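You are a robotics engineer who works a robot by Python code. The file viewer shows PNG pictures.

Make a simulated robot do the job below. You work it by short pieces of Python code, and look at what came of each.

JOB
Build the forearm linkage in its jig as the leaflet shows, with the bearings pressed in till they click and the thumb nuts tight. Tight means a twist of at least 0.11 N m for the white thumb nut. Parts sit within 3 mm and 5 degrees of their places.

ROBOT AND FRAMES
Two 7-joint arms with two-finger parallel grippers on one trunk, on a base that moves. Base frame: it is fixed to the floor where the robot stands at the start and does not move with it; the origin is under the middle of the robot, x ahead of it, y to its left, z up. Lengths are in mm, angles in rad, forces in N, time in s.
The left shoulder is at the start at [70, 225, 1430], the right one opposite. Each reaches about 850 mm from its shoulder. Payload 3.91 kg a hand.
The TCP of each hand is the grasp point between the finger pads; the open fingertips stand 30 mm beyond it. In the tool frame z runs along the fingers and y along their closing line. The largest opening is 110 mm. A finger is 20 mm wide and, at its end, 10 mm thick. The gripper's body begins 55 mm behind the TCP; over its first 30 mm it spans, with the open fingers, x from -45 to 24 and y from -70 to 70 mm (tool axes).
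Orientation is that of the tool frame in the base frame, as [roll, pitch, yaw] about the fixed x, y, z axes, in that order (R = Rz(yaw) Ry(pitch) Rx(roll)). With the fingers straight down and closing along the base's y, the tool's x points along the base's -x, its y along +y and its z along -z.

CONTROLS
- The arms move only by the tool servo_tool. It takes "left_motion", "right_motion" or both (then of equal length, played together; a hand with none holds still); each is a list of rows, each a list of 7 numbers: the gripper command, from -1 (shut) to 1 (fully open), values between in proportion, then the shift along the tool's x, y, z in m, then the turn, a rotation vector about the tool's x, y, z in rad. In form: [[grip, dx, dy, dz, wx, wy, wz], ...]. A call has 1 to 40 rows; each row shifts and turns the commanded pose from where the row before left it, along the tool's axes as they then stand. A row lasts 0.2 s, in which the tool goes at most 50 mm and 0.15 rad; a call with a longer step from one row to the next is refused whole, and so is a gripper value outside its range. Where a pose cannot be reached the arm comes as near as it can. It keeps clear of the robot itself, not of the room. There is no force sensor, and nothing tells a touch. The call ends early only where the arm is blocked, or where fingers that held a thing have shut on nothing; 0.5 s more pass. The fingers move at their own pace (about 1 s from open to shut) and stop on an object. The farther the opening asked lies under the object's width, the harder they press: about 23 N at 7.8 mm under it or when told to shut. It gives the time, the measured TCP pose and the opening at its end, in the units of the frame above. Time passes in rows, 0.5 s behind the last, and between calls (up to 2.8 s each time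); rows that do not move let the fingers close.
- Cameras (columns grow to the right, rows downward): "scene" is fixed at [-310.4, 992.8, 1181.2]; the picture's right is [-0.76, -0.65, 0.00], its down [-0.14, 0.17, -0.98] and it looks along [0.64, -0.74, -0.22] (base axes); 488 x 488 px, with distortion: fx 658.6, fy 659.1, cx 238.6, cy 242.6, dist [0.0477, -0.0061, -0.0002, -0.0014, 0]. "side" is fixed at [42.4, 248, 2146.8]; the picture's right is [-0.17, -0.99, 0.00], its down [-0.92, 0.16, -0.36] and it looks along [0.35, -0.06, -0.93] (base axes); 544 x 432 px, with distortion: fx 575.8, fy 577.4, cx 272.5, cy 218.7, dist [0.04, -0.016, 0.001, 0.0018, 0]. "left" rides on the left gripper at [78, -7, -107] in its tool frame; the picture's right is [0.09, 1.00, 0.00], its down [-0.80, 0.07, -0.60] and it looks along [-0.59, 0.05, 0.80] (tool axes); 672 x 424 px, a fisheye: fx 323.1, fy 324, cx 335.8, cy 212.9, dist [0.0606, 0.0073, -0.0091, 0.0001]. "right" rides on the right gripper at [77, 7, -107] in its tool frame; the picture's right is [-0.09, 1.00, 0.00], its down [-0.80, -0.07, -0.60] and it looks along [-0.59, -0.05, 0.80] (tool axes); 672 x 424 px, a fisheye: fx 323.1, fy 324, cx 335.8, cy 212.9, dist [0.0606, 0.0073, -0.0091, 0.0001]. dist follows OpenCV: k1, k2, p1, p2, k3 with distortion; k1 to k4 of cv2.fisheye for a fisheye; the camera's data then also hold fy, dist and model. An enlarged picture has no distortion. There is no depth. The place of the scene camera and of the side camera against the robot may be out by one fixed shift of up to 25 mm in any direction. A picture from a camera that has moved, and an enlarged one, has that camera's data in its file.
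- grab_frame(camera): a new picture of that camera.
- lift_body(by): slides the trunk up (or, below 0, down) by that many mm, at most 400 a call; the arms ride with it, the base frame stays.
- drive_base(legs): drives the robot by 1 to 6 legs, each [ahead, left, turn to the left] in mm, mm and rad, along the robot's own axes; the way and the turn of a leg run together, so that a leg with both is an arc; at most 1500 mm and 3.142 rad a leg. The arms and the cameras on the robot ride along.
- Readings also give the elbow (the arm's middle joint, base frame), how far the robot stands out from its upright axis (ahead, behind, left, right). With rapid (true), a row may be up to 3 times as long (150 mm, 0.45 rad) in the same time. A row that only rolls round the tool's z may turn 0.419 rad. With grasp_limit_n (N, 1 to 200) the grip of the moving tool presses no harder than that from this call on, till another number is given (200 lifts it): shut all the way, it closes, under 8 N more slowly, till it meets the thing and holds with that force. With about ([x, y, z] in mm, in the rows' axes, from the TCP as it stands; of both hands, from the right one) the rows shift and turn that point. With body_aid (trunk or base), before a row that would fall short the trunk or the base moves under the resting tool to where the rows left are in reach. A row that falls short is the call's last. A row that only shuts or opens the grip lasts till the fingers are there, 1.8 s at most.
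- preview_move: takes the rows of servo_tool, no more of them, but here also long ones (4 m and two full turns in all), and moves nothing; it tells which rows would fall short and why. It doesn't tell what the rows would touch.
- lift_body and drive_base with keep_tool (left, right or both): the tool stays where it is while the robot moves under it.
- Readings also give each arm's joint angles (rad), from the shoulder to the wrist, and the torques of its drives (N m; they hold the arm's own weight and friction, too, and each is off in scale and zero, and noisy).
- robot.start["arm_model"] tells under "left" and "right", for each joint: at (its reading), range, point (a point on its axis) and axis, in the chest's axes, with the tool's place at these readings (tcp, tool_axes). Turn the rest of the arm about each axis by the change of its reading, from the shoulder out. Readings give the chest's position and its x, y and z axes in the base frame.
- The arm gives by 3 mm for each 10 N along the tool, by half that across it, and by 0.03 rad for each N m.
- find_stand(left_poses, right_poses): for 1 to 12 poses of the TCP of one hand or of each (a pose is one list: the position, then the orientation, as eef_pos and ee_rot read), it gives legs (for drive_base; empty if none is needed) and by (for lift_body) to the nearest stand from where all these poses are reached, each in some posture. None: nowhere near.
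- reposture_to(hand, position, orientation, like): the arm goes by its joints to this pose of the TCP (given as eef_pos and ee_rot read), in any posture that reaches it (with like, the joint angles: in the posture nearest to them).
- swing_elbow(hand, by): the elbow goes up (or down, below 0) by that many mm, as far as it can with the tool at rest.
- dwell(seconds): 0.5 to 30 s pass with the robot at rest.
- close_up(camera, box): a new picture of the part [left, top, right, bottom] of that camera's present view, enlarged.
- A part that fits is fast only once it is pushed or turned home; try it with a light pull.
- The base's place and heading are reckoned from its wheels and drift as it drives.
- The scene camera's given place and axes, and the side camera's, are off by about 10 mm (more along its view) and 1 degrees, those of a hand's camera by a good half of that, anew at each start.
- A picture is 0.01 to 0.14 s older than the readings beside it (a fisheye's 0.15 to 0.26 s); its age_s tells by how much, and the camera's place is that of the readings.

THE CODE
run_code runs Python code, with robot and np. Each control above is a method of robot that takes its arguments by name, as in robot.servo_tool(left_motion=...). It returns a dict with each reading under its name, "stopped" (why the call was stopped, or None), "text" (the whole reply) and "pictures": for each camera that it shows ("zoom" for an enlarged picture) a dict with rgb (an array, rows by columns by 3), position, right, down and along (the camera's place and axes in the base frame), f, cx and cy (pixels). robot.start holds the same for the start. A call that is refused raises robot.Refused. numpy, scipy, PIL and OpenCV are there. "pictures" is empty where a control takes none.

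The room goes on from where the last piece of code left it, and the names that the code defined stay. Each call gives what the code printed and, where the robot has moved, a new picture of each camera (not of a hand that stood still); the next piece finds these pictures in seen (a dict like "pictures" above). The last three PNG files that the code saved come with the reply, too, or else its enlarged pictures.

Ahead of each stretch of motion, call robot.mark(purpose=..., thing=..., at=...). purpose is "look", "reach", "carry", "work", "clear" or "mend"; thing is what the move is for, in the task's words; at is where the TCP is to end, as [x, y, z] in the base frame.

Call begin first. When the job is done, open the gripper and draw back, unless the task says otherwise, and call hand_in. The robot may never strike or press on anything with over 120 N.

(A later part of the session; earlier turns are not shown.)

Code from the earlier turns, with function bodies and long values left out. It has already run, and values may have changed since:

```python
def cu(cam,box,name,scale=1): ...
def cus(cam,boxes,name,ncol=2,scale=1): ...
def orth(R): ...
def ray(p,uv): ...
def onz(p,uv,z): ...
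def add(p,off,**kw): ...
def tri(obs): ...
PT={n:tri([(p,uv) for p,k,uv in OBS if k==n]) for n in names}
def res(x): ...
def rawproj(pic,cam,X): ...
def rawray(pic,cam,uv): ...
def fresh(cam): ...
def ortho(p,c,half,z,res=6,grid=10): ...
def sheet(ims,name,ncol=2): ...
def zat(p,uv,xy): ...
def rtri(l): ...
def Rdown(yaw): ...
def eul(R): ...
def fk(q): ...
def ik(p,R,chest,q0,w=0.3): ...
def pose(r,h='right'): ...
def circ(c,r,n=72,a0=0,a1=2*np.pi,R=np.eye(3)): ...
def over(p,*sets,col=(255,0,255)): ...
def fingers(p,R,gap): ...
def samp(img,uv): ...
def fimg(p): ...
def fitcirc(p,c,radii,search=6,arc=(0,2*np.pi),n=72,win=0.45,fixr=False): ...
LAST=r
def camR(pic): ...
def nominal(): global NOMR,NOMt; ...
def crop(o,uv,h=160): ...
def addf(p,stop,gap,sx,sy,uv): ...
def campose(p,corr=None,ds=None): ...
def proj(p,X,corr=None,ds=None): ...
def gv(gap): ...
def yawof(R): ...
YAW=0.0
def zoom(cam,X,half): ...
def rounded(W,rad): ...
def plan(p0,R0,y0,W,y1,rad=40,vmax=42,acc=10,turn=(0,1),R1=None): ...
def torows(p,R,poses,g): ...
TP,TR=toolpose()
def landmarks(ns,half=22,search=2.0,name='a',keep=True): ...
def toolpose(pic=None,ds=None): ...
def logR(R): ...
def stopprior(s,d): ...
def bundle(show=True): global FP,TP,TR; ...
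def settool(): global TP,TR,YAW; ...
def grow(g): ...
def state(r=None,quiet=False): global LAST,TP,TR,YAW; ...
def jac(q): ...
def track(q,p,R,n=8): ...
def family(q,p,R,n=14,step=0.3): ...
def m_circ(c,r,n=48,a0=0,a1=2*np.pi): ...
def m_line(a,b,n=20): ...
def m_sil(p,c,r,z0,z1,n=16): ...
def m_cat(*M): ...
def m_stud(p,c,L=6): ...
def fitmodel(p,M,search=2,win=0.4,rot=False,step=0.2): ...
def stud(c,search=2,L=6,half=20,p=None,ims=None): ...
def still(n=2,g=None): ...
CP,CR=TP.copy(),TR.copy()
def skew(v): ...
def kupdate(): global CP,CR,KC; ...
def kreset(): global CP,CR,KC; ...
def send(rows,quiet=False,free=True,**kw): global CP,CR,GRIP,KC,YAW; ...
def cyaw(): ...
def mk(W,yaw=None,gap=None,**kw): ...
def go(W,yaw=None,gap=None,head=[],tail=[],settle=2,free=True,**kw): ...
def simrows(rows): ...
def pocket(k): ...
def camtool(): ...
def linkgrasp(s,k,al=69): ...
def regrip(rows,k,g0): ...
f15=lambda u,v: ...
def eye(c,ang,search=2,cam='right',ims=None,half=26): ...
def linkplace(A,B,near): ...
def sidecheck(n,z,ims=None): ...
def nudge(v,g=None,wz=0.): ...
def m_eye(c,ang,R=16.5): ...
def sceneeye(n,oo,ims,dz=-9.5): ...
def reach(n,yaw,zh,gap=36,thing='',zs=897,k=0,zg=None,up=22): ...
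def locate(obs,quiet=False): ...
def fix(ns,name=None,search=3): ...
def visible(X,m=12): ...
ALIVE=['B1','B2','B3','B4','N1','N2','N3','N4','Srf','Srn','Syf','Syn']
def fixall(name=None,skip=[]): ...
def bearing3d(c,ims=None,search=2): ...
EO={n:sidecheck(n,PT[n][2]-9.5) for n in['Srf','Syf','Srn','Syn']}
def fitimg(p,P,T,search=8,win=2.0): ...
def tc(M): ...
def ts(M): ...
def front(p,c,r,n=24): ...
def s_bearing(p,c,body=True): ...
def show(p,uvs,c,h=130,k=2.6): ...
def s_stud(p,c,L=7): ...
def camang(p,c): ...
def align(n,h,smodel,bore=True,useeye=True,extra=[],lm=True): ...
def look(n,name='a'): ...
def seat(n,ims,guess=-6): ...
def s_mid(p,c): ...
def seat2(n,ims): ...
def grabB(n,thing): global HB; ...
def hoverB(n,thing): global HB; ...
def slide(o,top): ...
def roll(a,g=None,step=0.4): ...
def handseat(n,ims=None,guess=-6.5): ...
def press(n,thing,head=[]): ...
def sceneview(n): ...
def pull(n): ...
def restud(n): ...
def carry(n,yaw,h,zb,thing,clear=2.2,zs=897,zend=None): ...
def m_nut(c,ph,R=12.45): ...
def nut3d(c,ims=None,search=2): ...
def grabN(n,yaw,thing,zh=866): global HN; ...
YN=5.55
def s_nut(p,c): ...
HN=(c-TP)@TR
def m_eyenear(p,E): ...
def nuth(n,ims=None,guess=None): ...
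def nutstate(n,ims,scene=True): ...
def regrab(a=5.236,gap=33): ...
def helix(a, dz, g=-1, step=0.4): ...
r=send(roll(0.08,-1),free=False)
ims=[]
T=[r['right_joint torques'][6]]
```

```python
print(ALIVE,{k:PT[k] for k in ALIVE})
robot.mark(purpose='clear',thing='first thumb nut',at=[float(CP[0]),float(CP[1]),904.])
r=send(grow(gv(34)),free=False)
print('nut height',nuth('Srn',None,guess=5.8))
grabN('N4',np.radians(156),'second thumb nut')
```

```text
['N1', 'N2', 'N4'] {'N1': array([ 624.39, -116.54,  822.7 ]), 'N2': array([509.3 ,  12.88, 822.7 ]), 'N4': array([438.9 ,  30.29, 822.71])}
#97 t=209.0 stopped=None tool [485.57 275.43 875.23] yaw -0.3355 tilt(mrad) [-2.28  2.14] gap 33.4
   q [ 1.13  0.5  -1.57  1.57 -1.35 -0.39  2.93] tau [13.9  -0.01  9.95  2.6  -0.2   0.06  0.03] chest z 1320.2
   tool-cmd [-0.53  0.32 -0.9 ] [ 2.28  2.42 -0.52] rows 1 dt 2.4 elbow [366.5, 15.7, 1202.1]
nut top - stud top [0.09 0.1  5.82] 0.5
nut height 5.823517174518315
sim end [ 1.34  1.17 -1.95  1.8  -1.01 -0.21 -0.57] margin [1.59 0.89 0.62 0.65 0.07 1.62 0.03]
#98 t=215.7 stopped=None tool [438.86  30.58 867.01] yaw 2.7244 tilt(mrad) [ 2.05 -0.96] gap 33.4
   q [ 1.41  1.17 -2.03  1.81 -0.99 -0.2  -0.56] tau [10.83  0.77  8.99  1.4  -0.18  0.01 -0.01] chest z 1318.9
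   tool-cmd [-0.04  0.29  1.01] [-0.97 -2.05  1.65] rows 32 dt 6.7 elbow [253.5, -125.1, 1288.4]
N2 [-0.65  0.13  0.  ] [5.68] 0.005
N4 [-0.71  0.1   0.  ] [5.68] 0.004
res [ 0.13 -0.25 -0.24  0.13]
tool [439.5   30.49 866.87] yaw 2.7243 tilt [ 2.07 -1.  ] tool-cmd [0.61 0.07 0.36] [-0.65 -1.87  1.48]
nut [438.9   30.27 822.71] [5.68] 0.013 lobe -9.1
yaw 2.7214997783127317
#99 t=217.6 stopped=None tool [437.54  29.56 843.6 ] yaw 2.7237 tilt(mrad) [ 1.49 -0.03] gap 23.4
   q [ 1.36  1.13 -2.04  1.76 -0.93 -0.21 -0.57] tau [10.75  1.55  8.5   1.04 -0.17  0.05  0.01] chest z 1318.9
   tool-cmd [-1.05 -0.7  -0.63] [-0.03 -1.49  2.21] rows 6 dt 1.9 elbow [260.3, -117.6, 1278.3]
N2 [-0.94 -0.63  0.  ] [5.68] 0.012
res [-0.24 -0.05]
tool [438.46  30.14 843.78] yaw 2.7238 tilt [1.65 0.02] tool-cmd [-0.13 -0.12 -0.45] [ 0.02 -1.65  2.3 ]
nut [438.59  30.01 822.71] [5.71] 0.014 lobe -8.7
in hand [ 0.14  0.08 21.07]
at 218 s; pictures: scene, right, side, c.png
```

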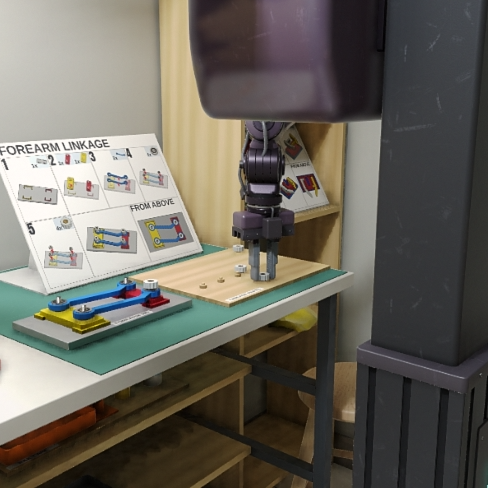

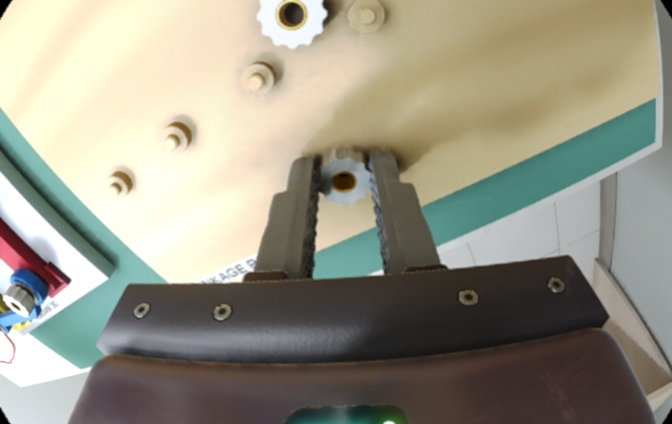

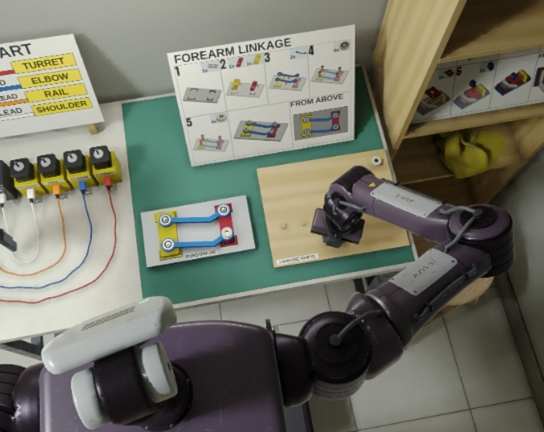

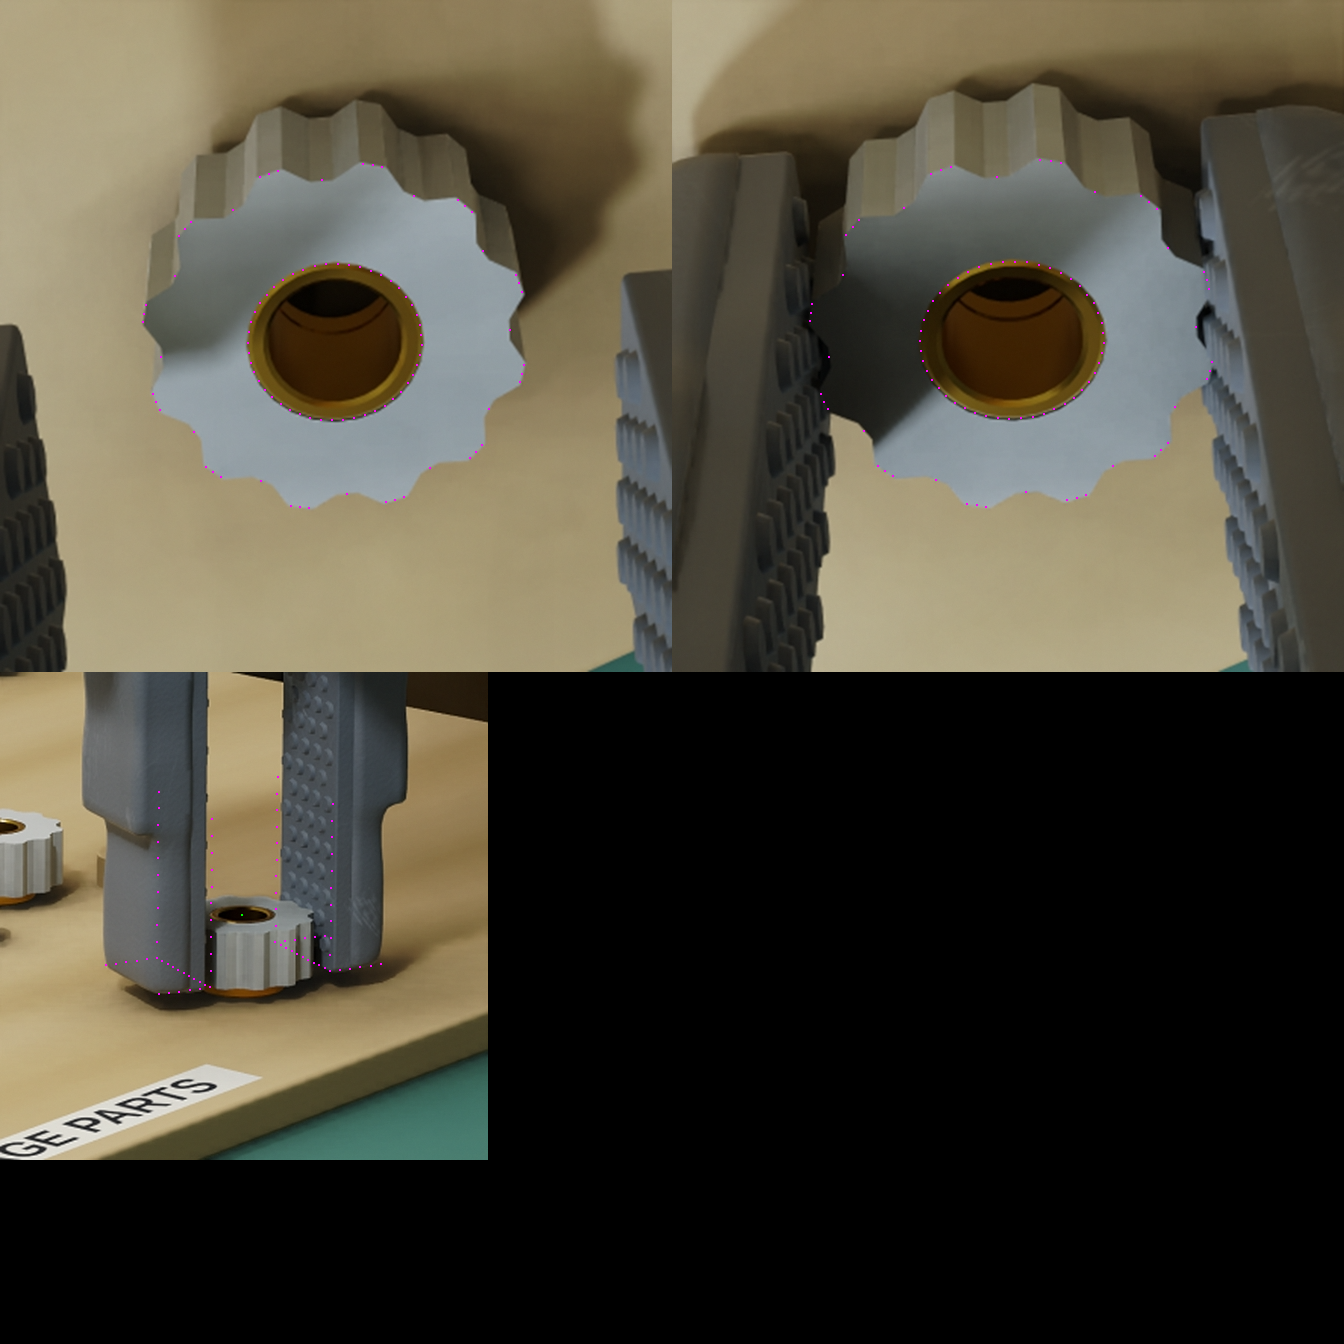

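```python
print({k:PT[k] for k in ['Srf','Syf','Syn']},EO)
for n in ['Srf','Syf','Syn']:
    restud(n); EO[n]=sidecheck(n,PT[n][2]-9.5)
print({k:PT[k] for k in ['Srf','Syf','Syn']},EO)
sheet([zoom('scene',PT[n]-[0,0,10],60)['rgb'] for n in ['Srn','Srf','Syf','Syn']],'a')
```

```text
{'Srf': array([547.19, 276.88, 848.83]), 'Syf': array([544.22, 416.21, 848.82]), 'Syn': array([482.52, 415.15, 848.83])} {'Srf': array([-0.46,  0.21]), 'Syf': array([-0.46,  0.22]), 'Srn': array([ 0.47, -0.22]), 'Syn': array([-0.35, -0.37])}
Srf moved [ 0.44 -0.43] [3.03] 0.027
Srf stud [ 0.18 -0.08] eye-stud [-0.54  0.17] 0.023 0.155
Syf moved [0. 0.] [3.05] 0.033
Syf stud [0.18 0.05] eye-stud [-0.26 -0.24] 0.029 0.209
Syn moved [-0.   -0.06] [3.05] 0.051
Syn stud [0.11 0.07] eye-stud [-0.05  0.24] 0.046 0.131
{'Srf': array([547.64, 276.44, 848.83]), 'Syf': array([544.22, 416.21, 848.82]), 'Syn': array([482.52, 415.09, 848.83])} {'Srf': array([-0.54,  0.17]), 'Syf': array([-0.26, -0.24]), 'Srn': array([ 0.47, -0.22]), 'Syn': array([-0.05,  0.24])}
at 218 s; pictures: a.png
```

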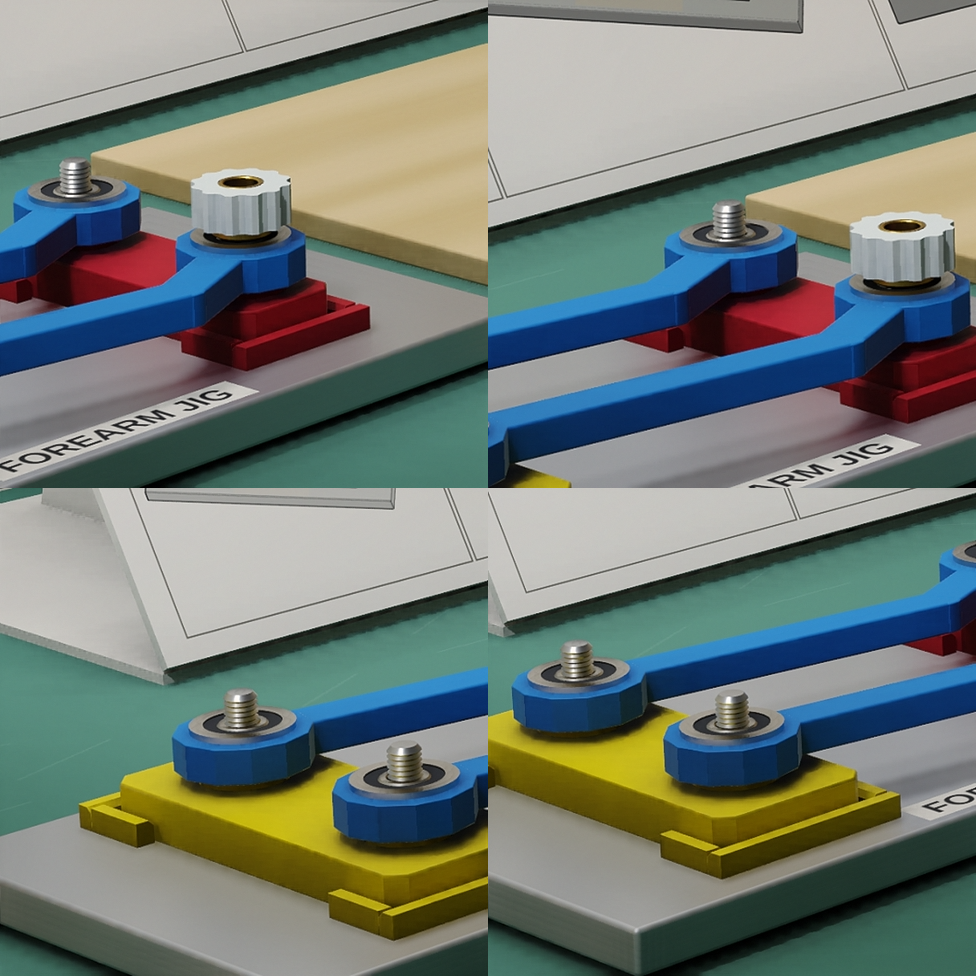

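```python
stud='Srf'
r=carry(stud,YN,HN,13.2,'second thumb nut',clear=2.6,zs=903,zend=PT[stud][2]+30.5)
c,ph,e=nut3d(TP+TR@HN); HN=(c-TP)@TR; print(HN)
o=align(stud,HN,s_nut)
print([l for l in LAST['text'].split('\n') if 'allow' in l])
```

```text
sim end [ 1.59  0.27 -2.21  1.43 -0.95  0.11 -2.8 ] margin [1.34 0.67 0.36 0.65 0.38 1.81 0.21]
#100 t=224.3 stopped=None tool [547.9  276.39 885.15] yaw 5.5465 tilt(mrad) [-2.04 -0.23] gap 23.6
   q [ 1.6   0.27 -2.22  1.43 -0.94  0.11 -2.79] tau [17.15 -0.11  8.69 -1.48 -0.2   0.1   0.05] chest z 1322.2
   tool-cmd [ 1.02  0.1  -0.55] [-0.23  2.04 -3.53] rows 33 dt 6.7 elbow [410.8, 78.9, 1317.8]
nut [547.72 276.45 864.09] [5.71] 0.013 lobe 3.0
[ 0.15 -0.05 21.07]
scene stud [-1.07  1.45] 0.81 part [ 0.96 -1.33] 0.85
eye [ 0.65 -0.56  0.  ] 0.038
res [-0.04  0.35  0.06 -0.76]
tool [547.3  276.68 885.52] yaw 5.5465 tilt [-2.23 -0.07] tool-cmd [0.01 0.38 0.04] [ 0.05  1.9  -3.01]
offset [-0.53  0.3  15.62]
["right joints allow a turn about the tool's z of: [6.109, -0.349]"]
at 224 s; pictures: scene, right, side, a.png
```

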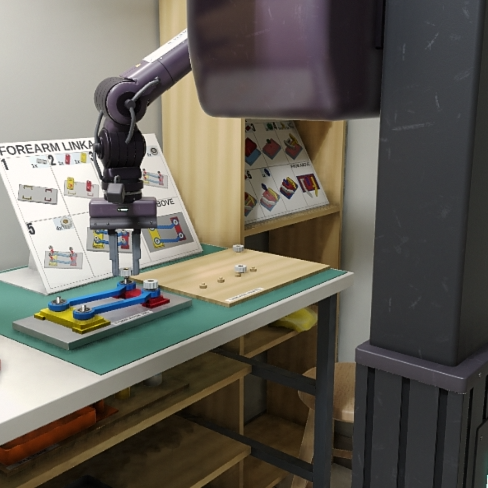

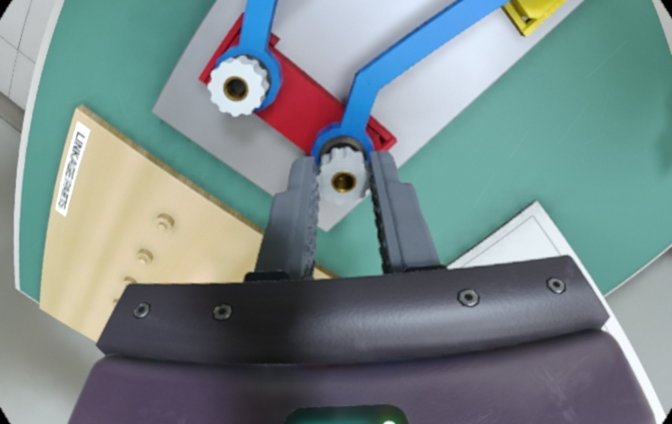

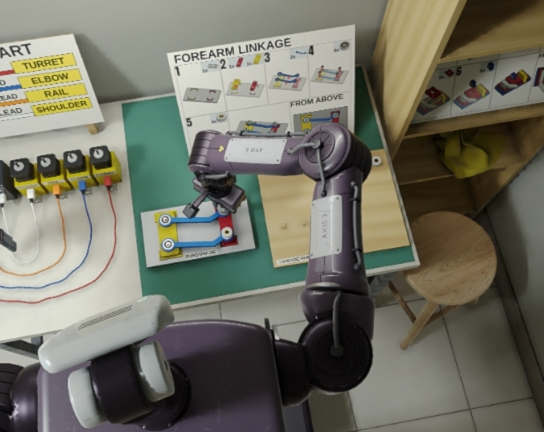

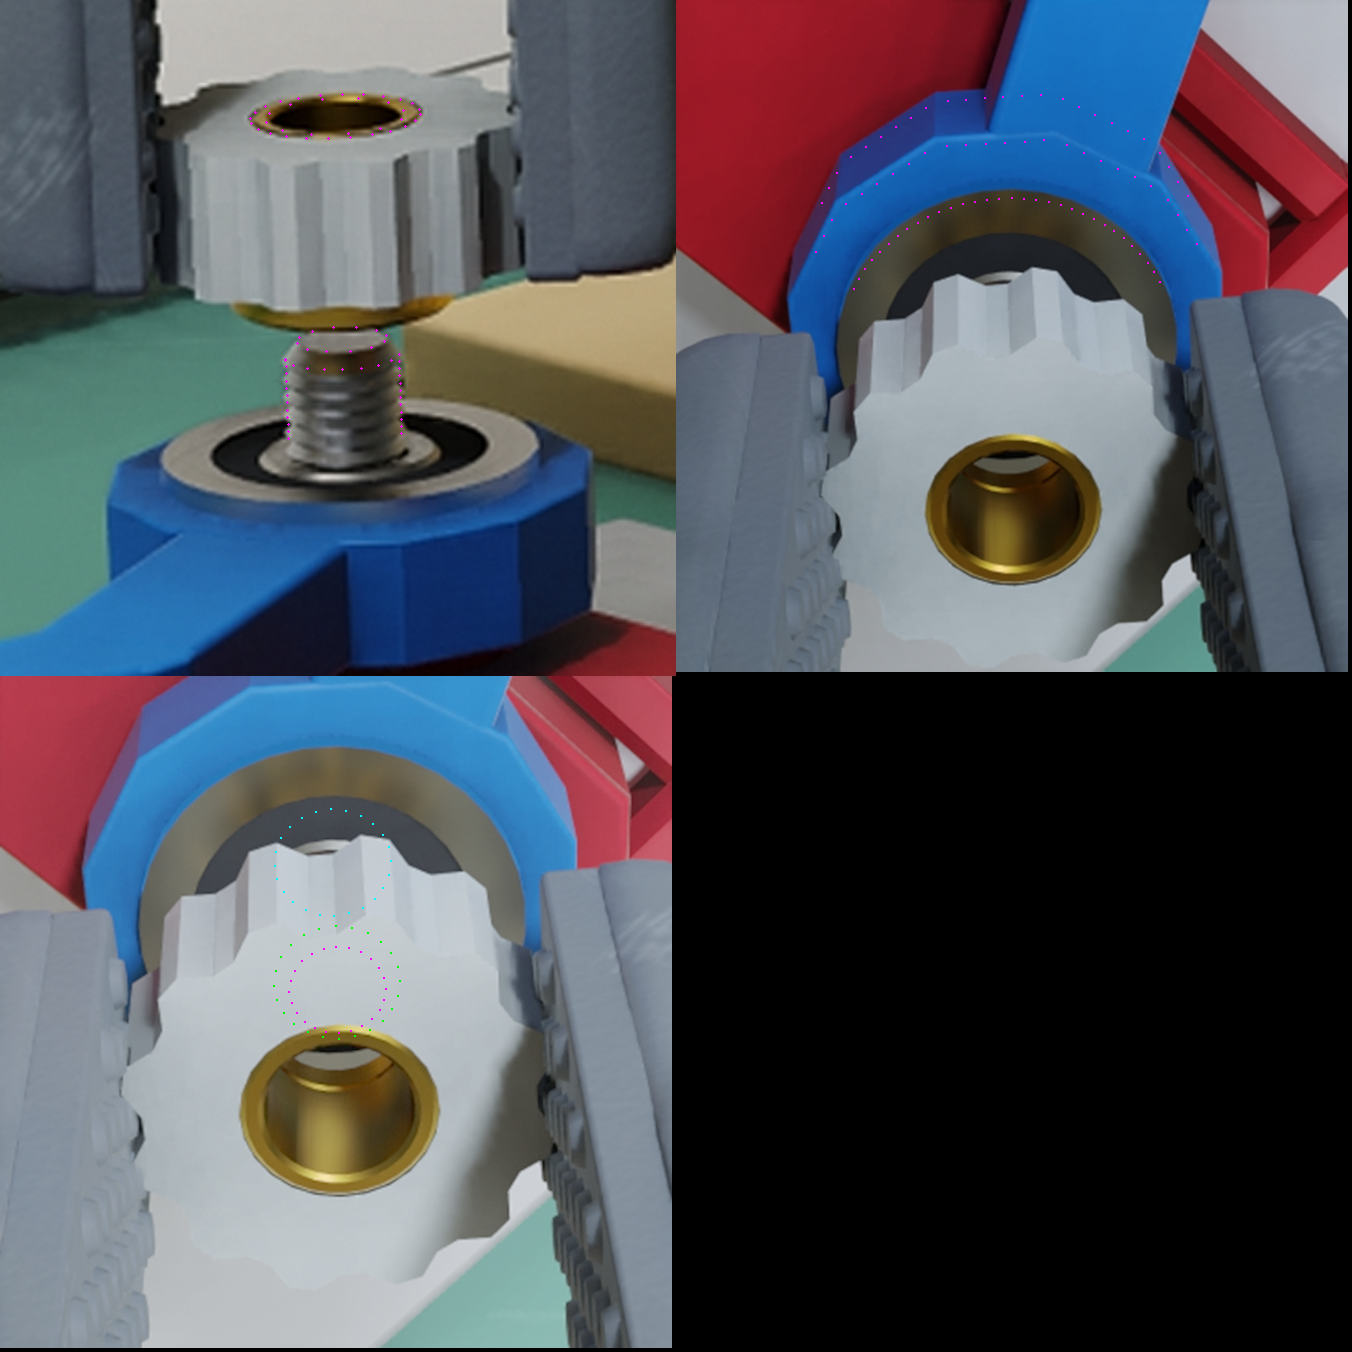

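```python
def seton(o,pre=2.0):
    D=o[2]-9.5+pre
    rows=nudge(np.r_[-o[:2]*.5,-1.0])+nudge(np.r_[-o[:2]*.3,-1.3])
    for k in range(4): rows+=nudge([0,0,-(D-2.3)/4])
    return send(rows,free=False)
r=seton(o)
ims=[]; h,sl=nutstate(stud,ims); sheet(ims,'a')
```

```text
#101 t=225.7 stopped=None tool [547.87 276.41 878.72] yaw 5.5452 tilt(mrad) [-0.17  0.86] gap 23.6
   q [ 1.58  0.26 -2.22  1.41 -0.93  0.11 -2.79] tau [15.16 -1.25  7.63 -1.49 -0.04  0.14 -0.03] chest z 1322.4
   tool-cmd [0.15 0.36 1.37] [ 0.99 -0.16 -4.31] rows 6 dt 1.4 elbow [416.1, 82.7, 1315.4]
nut top - stud top [0.21 0.25 9.5 ] 0.82
nut [547.66 276.51 857.65] [5.7] 0.012 lobe 2.9
in hand [ 0.2  -0.08 21.07] lobe phase 0.2 tau7 -0.03
at 226 s; pictures: scene, right, side, a.png
```

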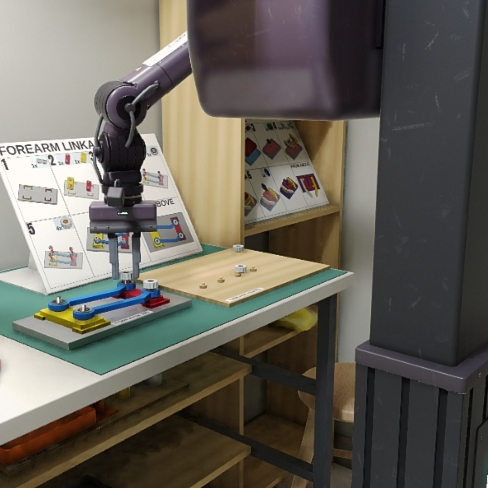

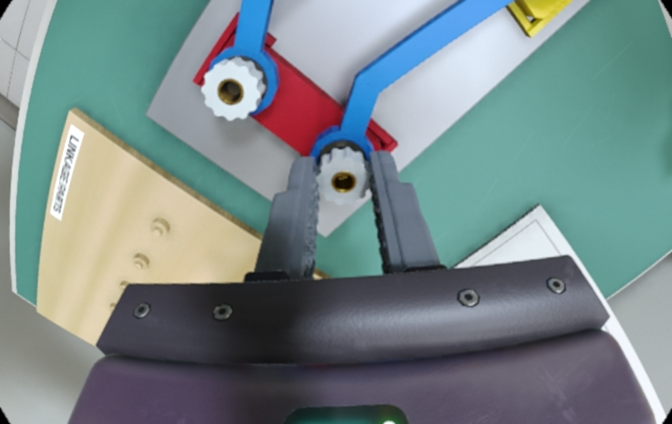

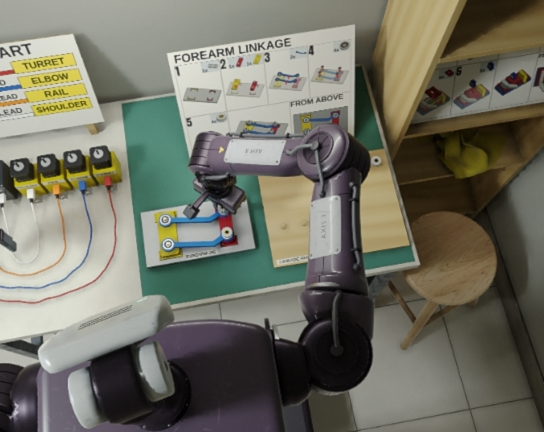

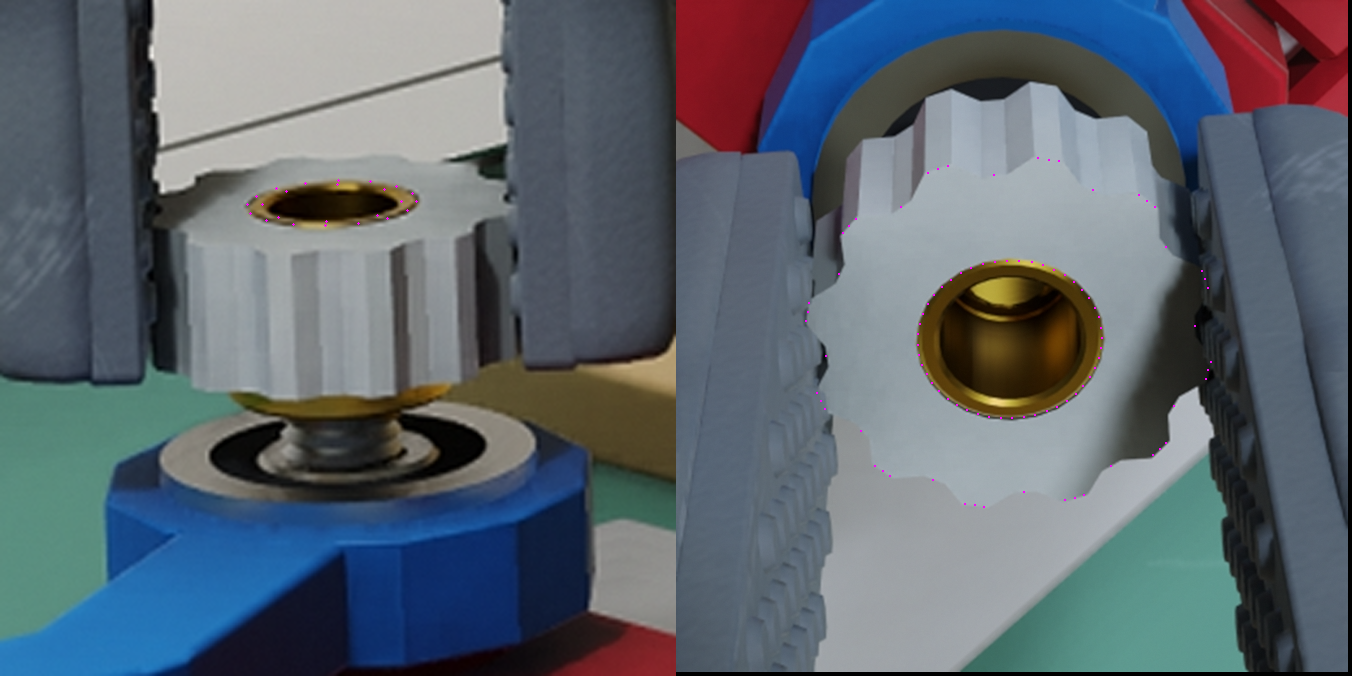

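```python
SA=np.radians(330)
def stroke(a,dz=0.):
    if dz==0: return roll(a,-1,step=0.412)
    return nudge([0,0,-dz],-1,0.14)+roll(a-0.14,-1,step=0.412)
def regrab(a=SA,gap=33):
    g=gv(gap); return grow(g)+roll(-a,g,step=0.412)+grow(-1)
robot.mark(purpose='work',thing='second thumb nut',at=[float(CP[0]),float(CP[1]),float(CP[2]-3)])
r=send(stroke(SA),free=False,grasp_limit_n=12)
ims=[]; h,sl=nutstate(stud,ims); sheet(ims,'a')
```

```text
#102 t=229.0 stopped=None tool [548.11 276.93 878.06] yaw -0.2121 tilt(mrad) [ 2.03 -2.6 ] gap 23.8
   q [ 1.18  0.39 -1.56  1.31 -1.33 -0.32  2.66] tau [15.67 -0.38  9.73  2.33 -0.5   0.15  0.04] chest z 1320.4
   tool-cmd [0.4  0.87 0.7 ] [-2.47 -2.37 -2.1 ] rows 14 dt 3.3 elbow [384.1, 42.9, 1211.6]
nut top - stud top [-0.27 -0.33  8.25] 0.82
nut [547.84 276.76 856.99] [5.6] 0.042 lobe 3.4
in hand [ 0.29 -0.18 21.07] lobe phase 0.6 tau7 0.04
at 229 s; pictures: scene, right, side, a.png
```

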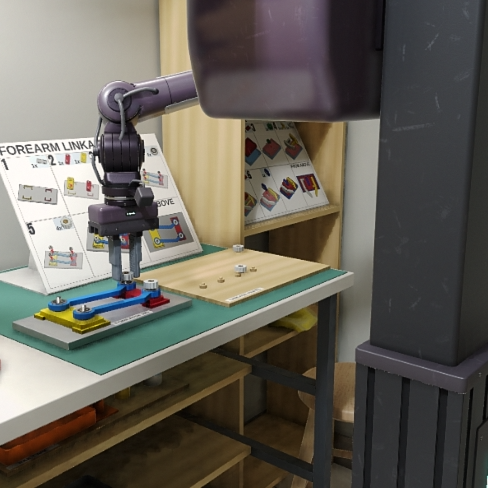

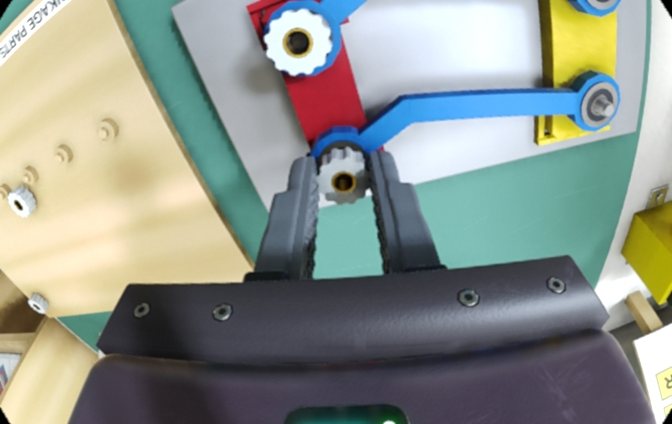

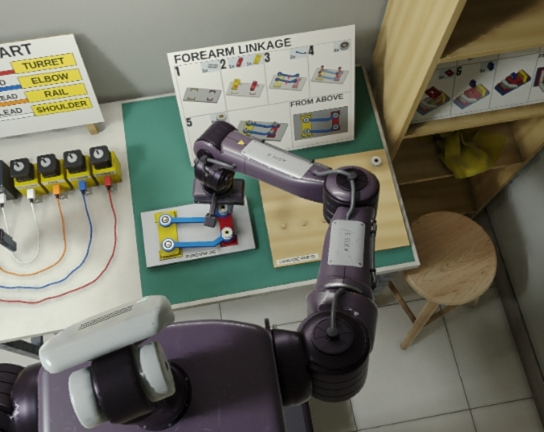

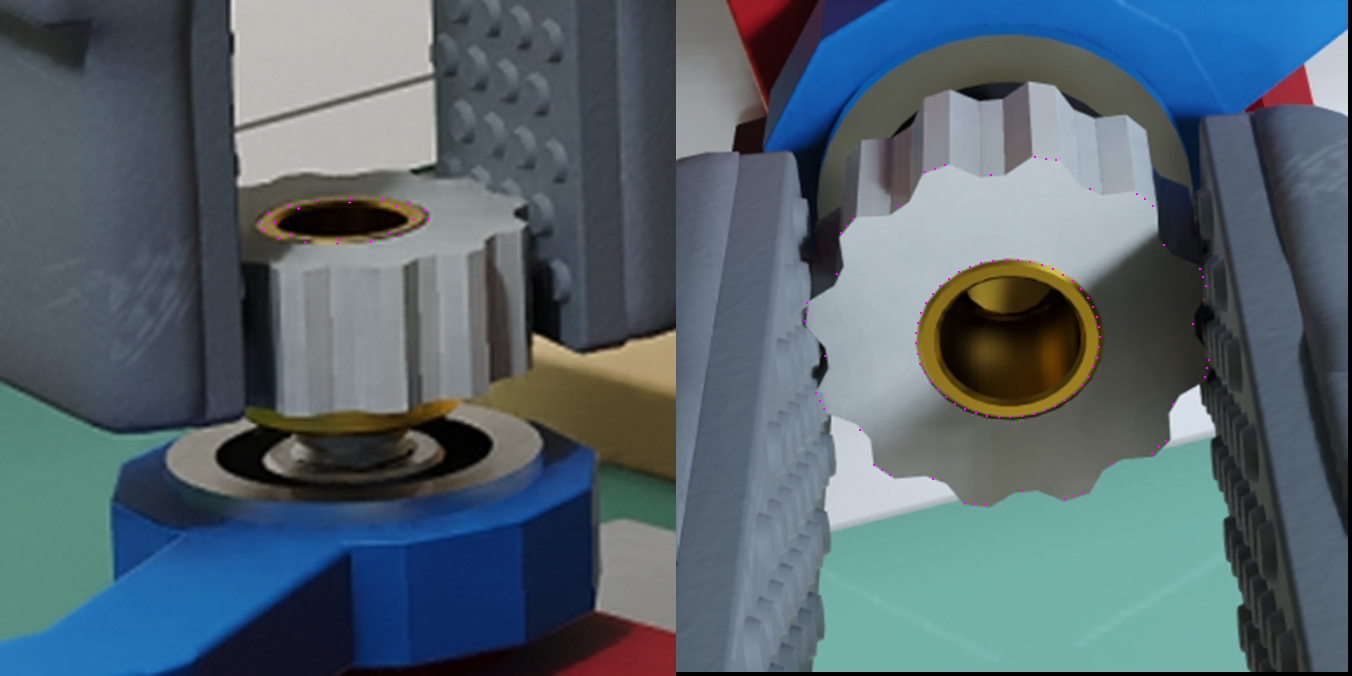

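```python
ims=[]
for k in range(2):
    r=send(regrab()+stroke(SA,1.2),free=False,grasp_limit_n=12)
    h,sl=nutstate(stud,ims)
    if not 23<LAST['right_finger_gap']<24.8 or h<6.2: break
sheet(ims,'a')
```

```text
#103 t=237.2 stopped=None tool [547.97 276.58 875.89] yaw -0.2075 tilt(mrad) [-4.44 -0.2 ] gap 23.6
   q [ 1.15  0.39 -1.52  1.29 -1.34 -0.34  2.63] tau [16.75 -1.28  9.51  1.79 -0.29  0.14  0.09] chest z 1320.7
   tool-cmd [ 0.26  0.52 -0.27] [-0.07  4.11  2.51] rows 31 dt 8.2 elbow [382.2, 49.9, 1206.1]
nut top - stud top [-0.26 -0.31  7.08] 0.79
nut [548.46 276.21 854.82] [5.6] 0.045 lobe 4.3
in hand [-0.65 -0.23 21.06] lobe phase 1.2 tau7 0.09
#104 t=245.3 stopped=None tool [547.9  275.88 875.09] yaw -0.2147 tilt(mrad) [-0.47 -0.8 ] gap 23.6
   q [ 1.17  0.39 -1.55  1.3  -1.33 -0.32  2.65] tau [16.61 -0.52  9.65  1.53 -0.53 -0.03  0.05] chest z 1320.2
   tool-cmd [ 0.19 -0.18  0.14] [-0.67  0.14 -4.64] rows 31 dt 8.1 elbow [383.6, 51.2, 1207.8]
nut top - stud top [-0.08 -0.1   6.08] 0.64
nut [549.06 275.36 854.03] [5.62] 0.047 lobe 4.5
in hand [-1.25 -0.24 21.07] lobe phase 1.8 tau7 0.05
at 245 s; pictures: scene, right, side, a.png
```

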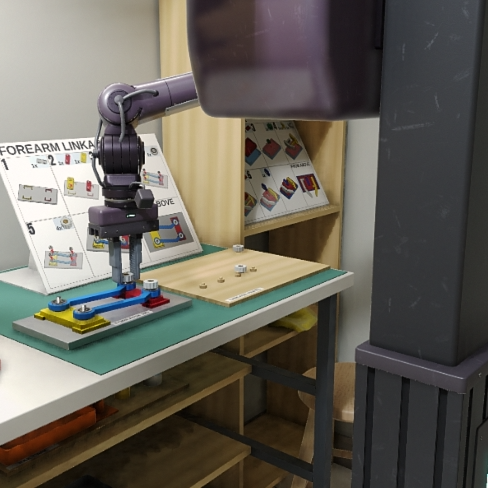

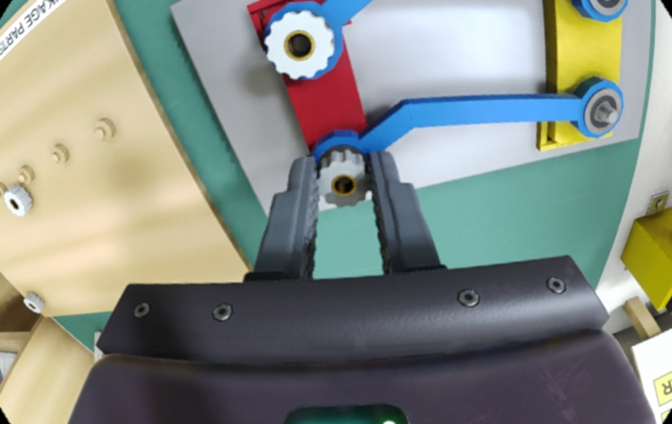

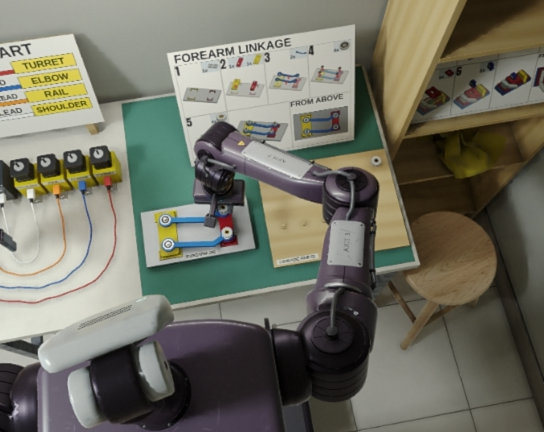

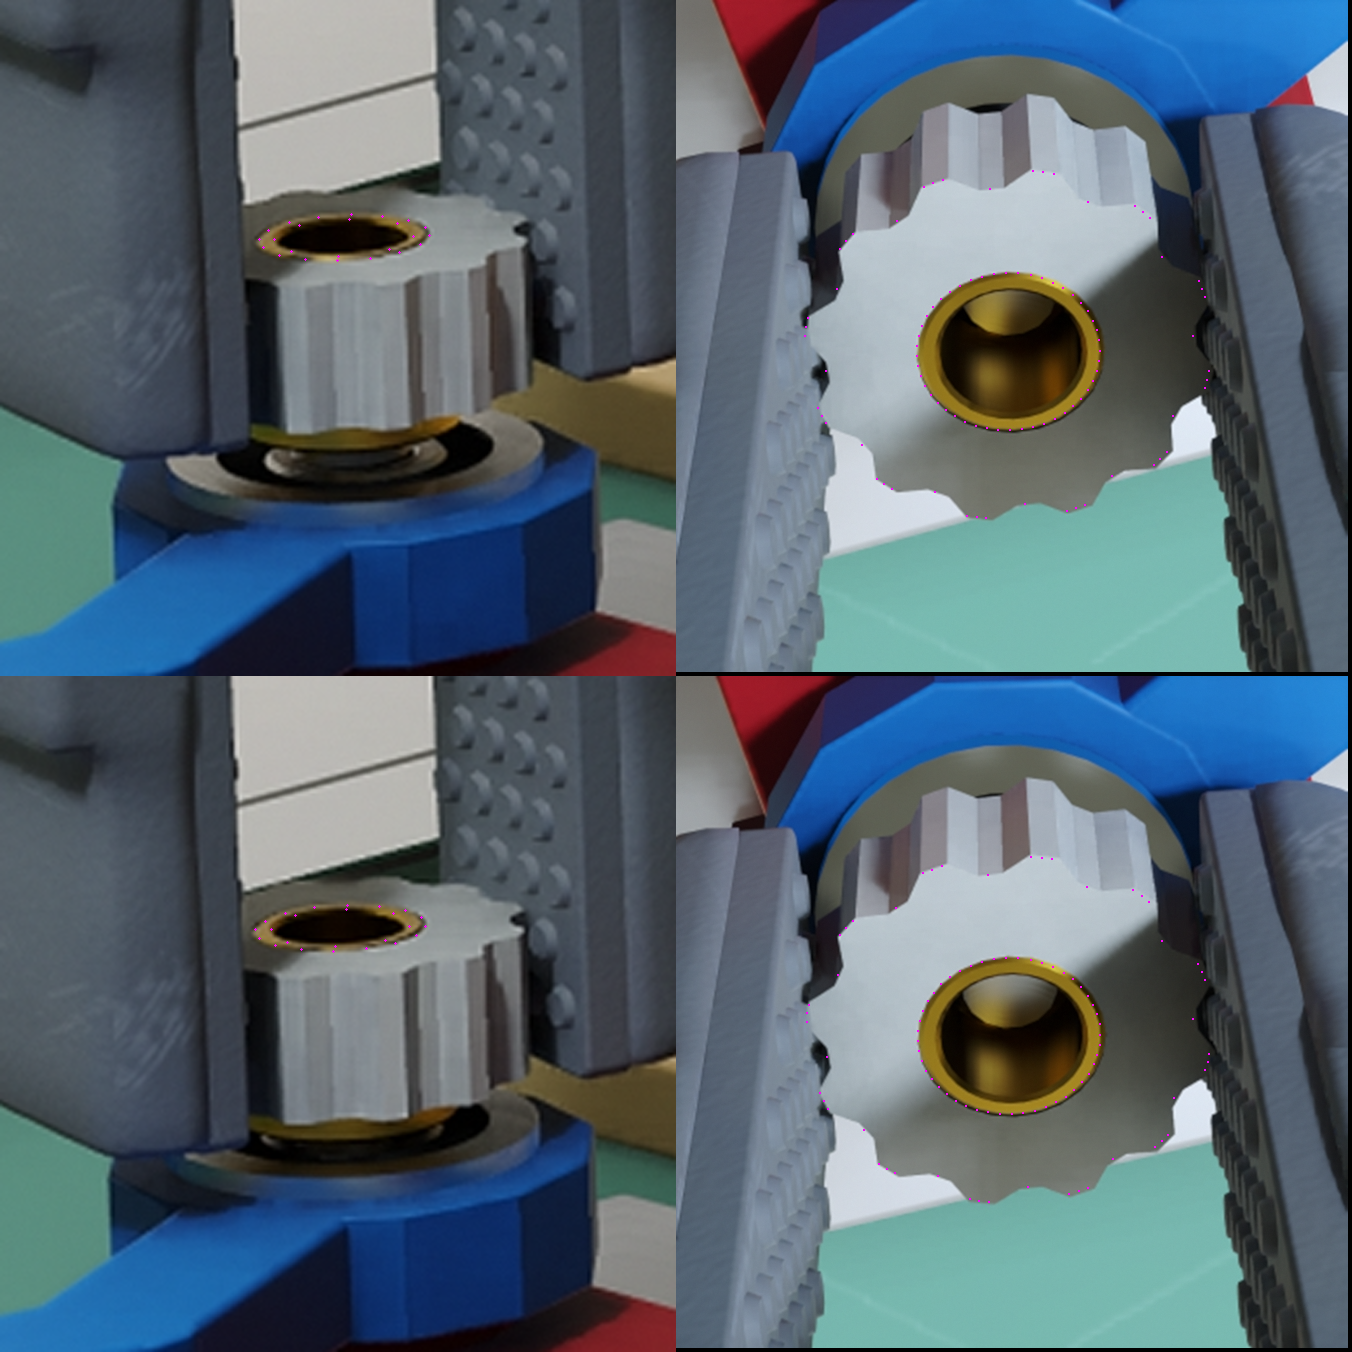

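```python
ims=[]
r=send(regrab(np.radians(210))+stroke(2.5,0.7)+roll(0.5,-1,step=0.25),free=False,grasp_limit_n=200)
h,sl=nutstate(stud,ims); sheet(ims,'a')
```

```text
#105 t=250.9 stopped=None tool [546.15 276.07 873.97] yaw 0.4576 tilt(mrad) [-3.   -1.21] gap 23.8
   q [ 1.21  0.39 -1.62  1.31 -1.3  -0.28  2.  ] tau [16.85 -1.07 10.19  1.17 -0.1   0.17  0.13] chest z 1321.0
   tool-cmd [-1.56  0.02 -0.28] [-1.08  2.67  2.45] rows 20 dt 5.6 elbow [389.9, 43.6, 1218.5]
nut top - stud top [-0.27 -0.32  5.82] 0.69
nut [547.79 276.74 852.91] [5.62] 0.05 lobe -0.1
in hand [-1.83 -0.13 21.06] lobe phase -11.3 tau7 0.13
at 251 s; pictures: scene, right, side, a.png
```

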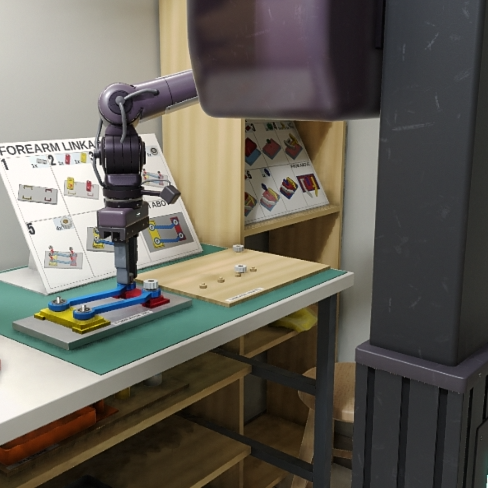

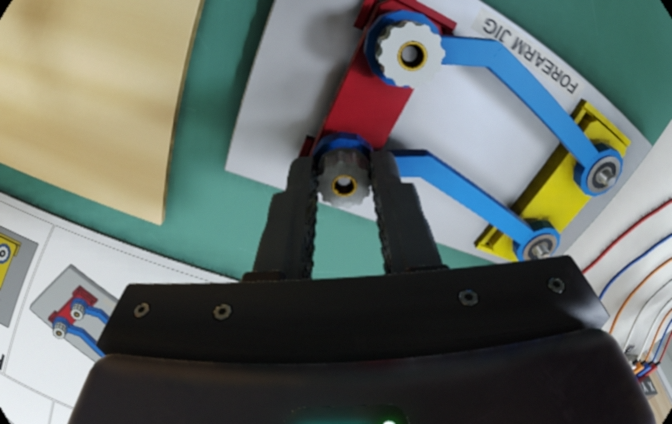

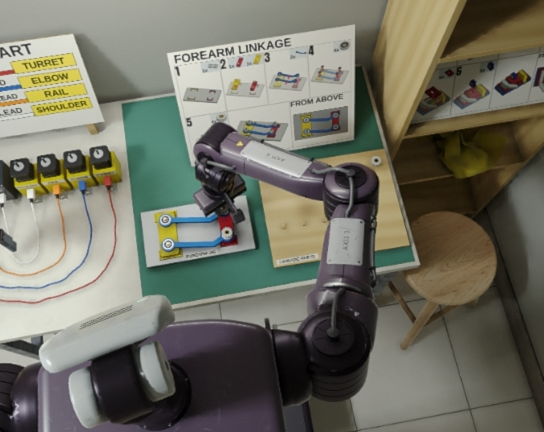

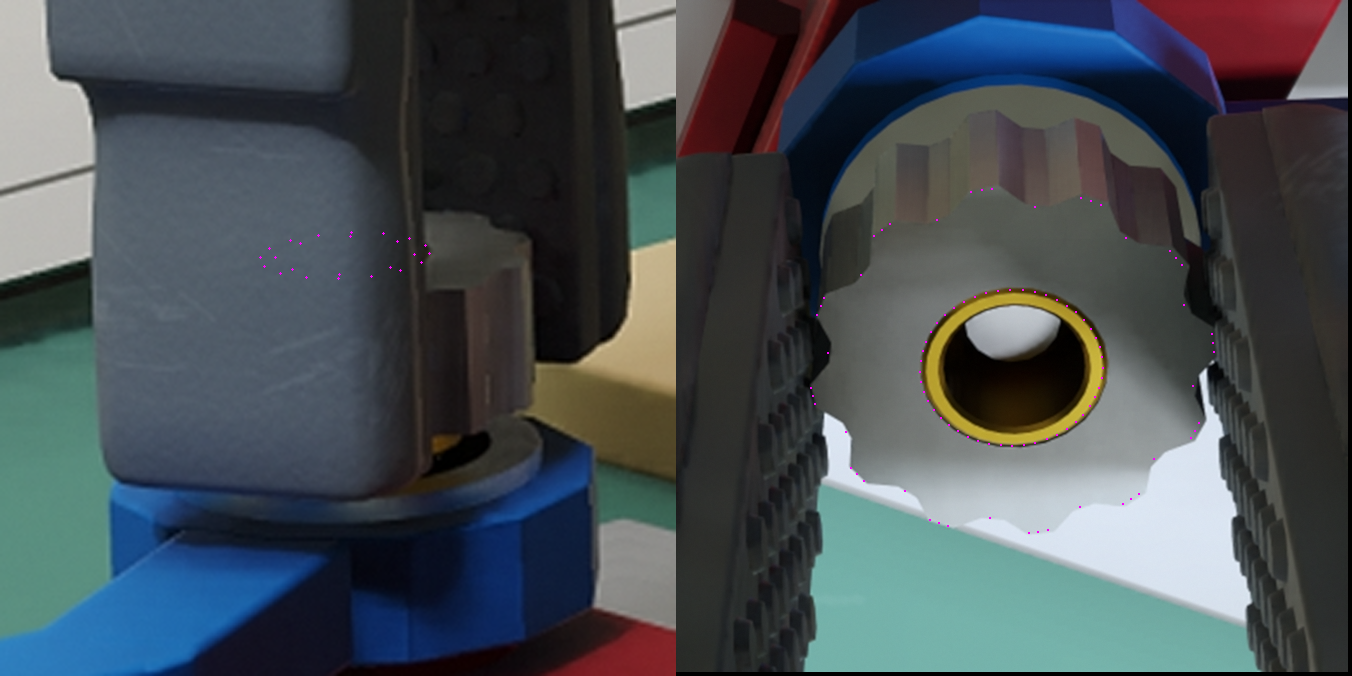

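```python
def finish(sl):
    a=(np.radians(5)-sl)%(np.pi/6)
    if a<0.07: a+=np.pi/6
    r=send(roll(a,-1,step=0.15),free=False)
    ims=[]; h,sl=nutstate(stud,ims); sheet(ims,'a'); print('yaw lag mrad',(YAW-cyaw())*1000); return h,sl
h,sl=finish(sl)
```

```text
#106 t=251.7 stopped=None tool [548.35 275.68 874.6 ] yaw 0.1797 tilt(mrad) [ 2.48 -0.25] gap 23.5
   q [ 1.19  0.39 -1.59  1.31 -1.3  -0.3   2.27] tau [15.67 -0.9   9.69  2.03 -0.4   0.24  0.42] chest z 1321.3
   tool-cmd [ 0.64 -0.38  0.34] [-0.13 -2.8   9.71] rows 2 dt 0.8 elbow [383.1, 50.4, 1214.3]
nut top - stud top [-0.18 -0.21  5.87] 0.82
nut [549.5  275.7  853.53] [5.71] 0.04 lobe -0.3
in hand [-1.08 -0.17 21.07] lobe phase 4.4 tau7 0.42
yaw lag mrad 9.705043687112447
at 252 s; pictures: scene, right, side, a.png
```

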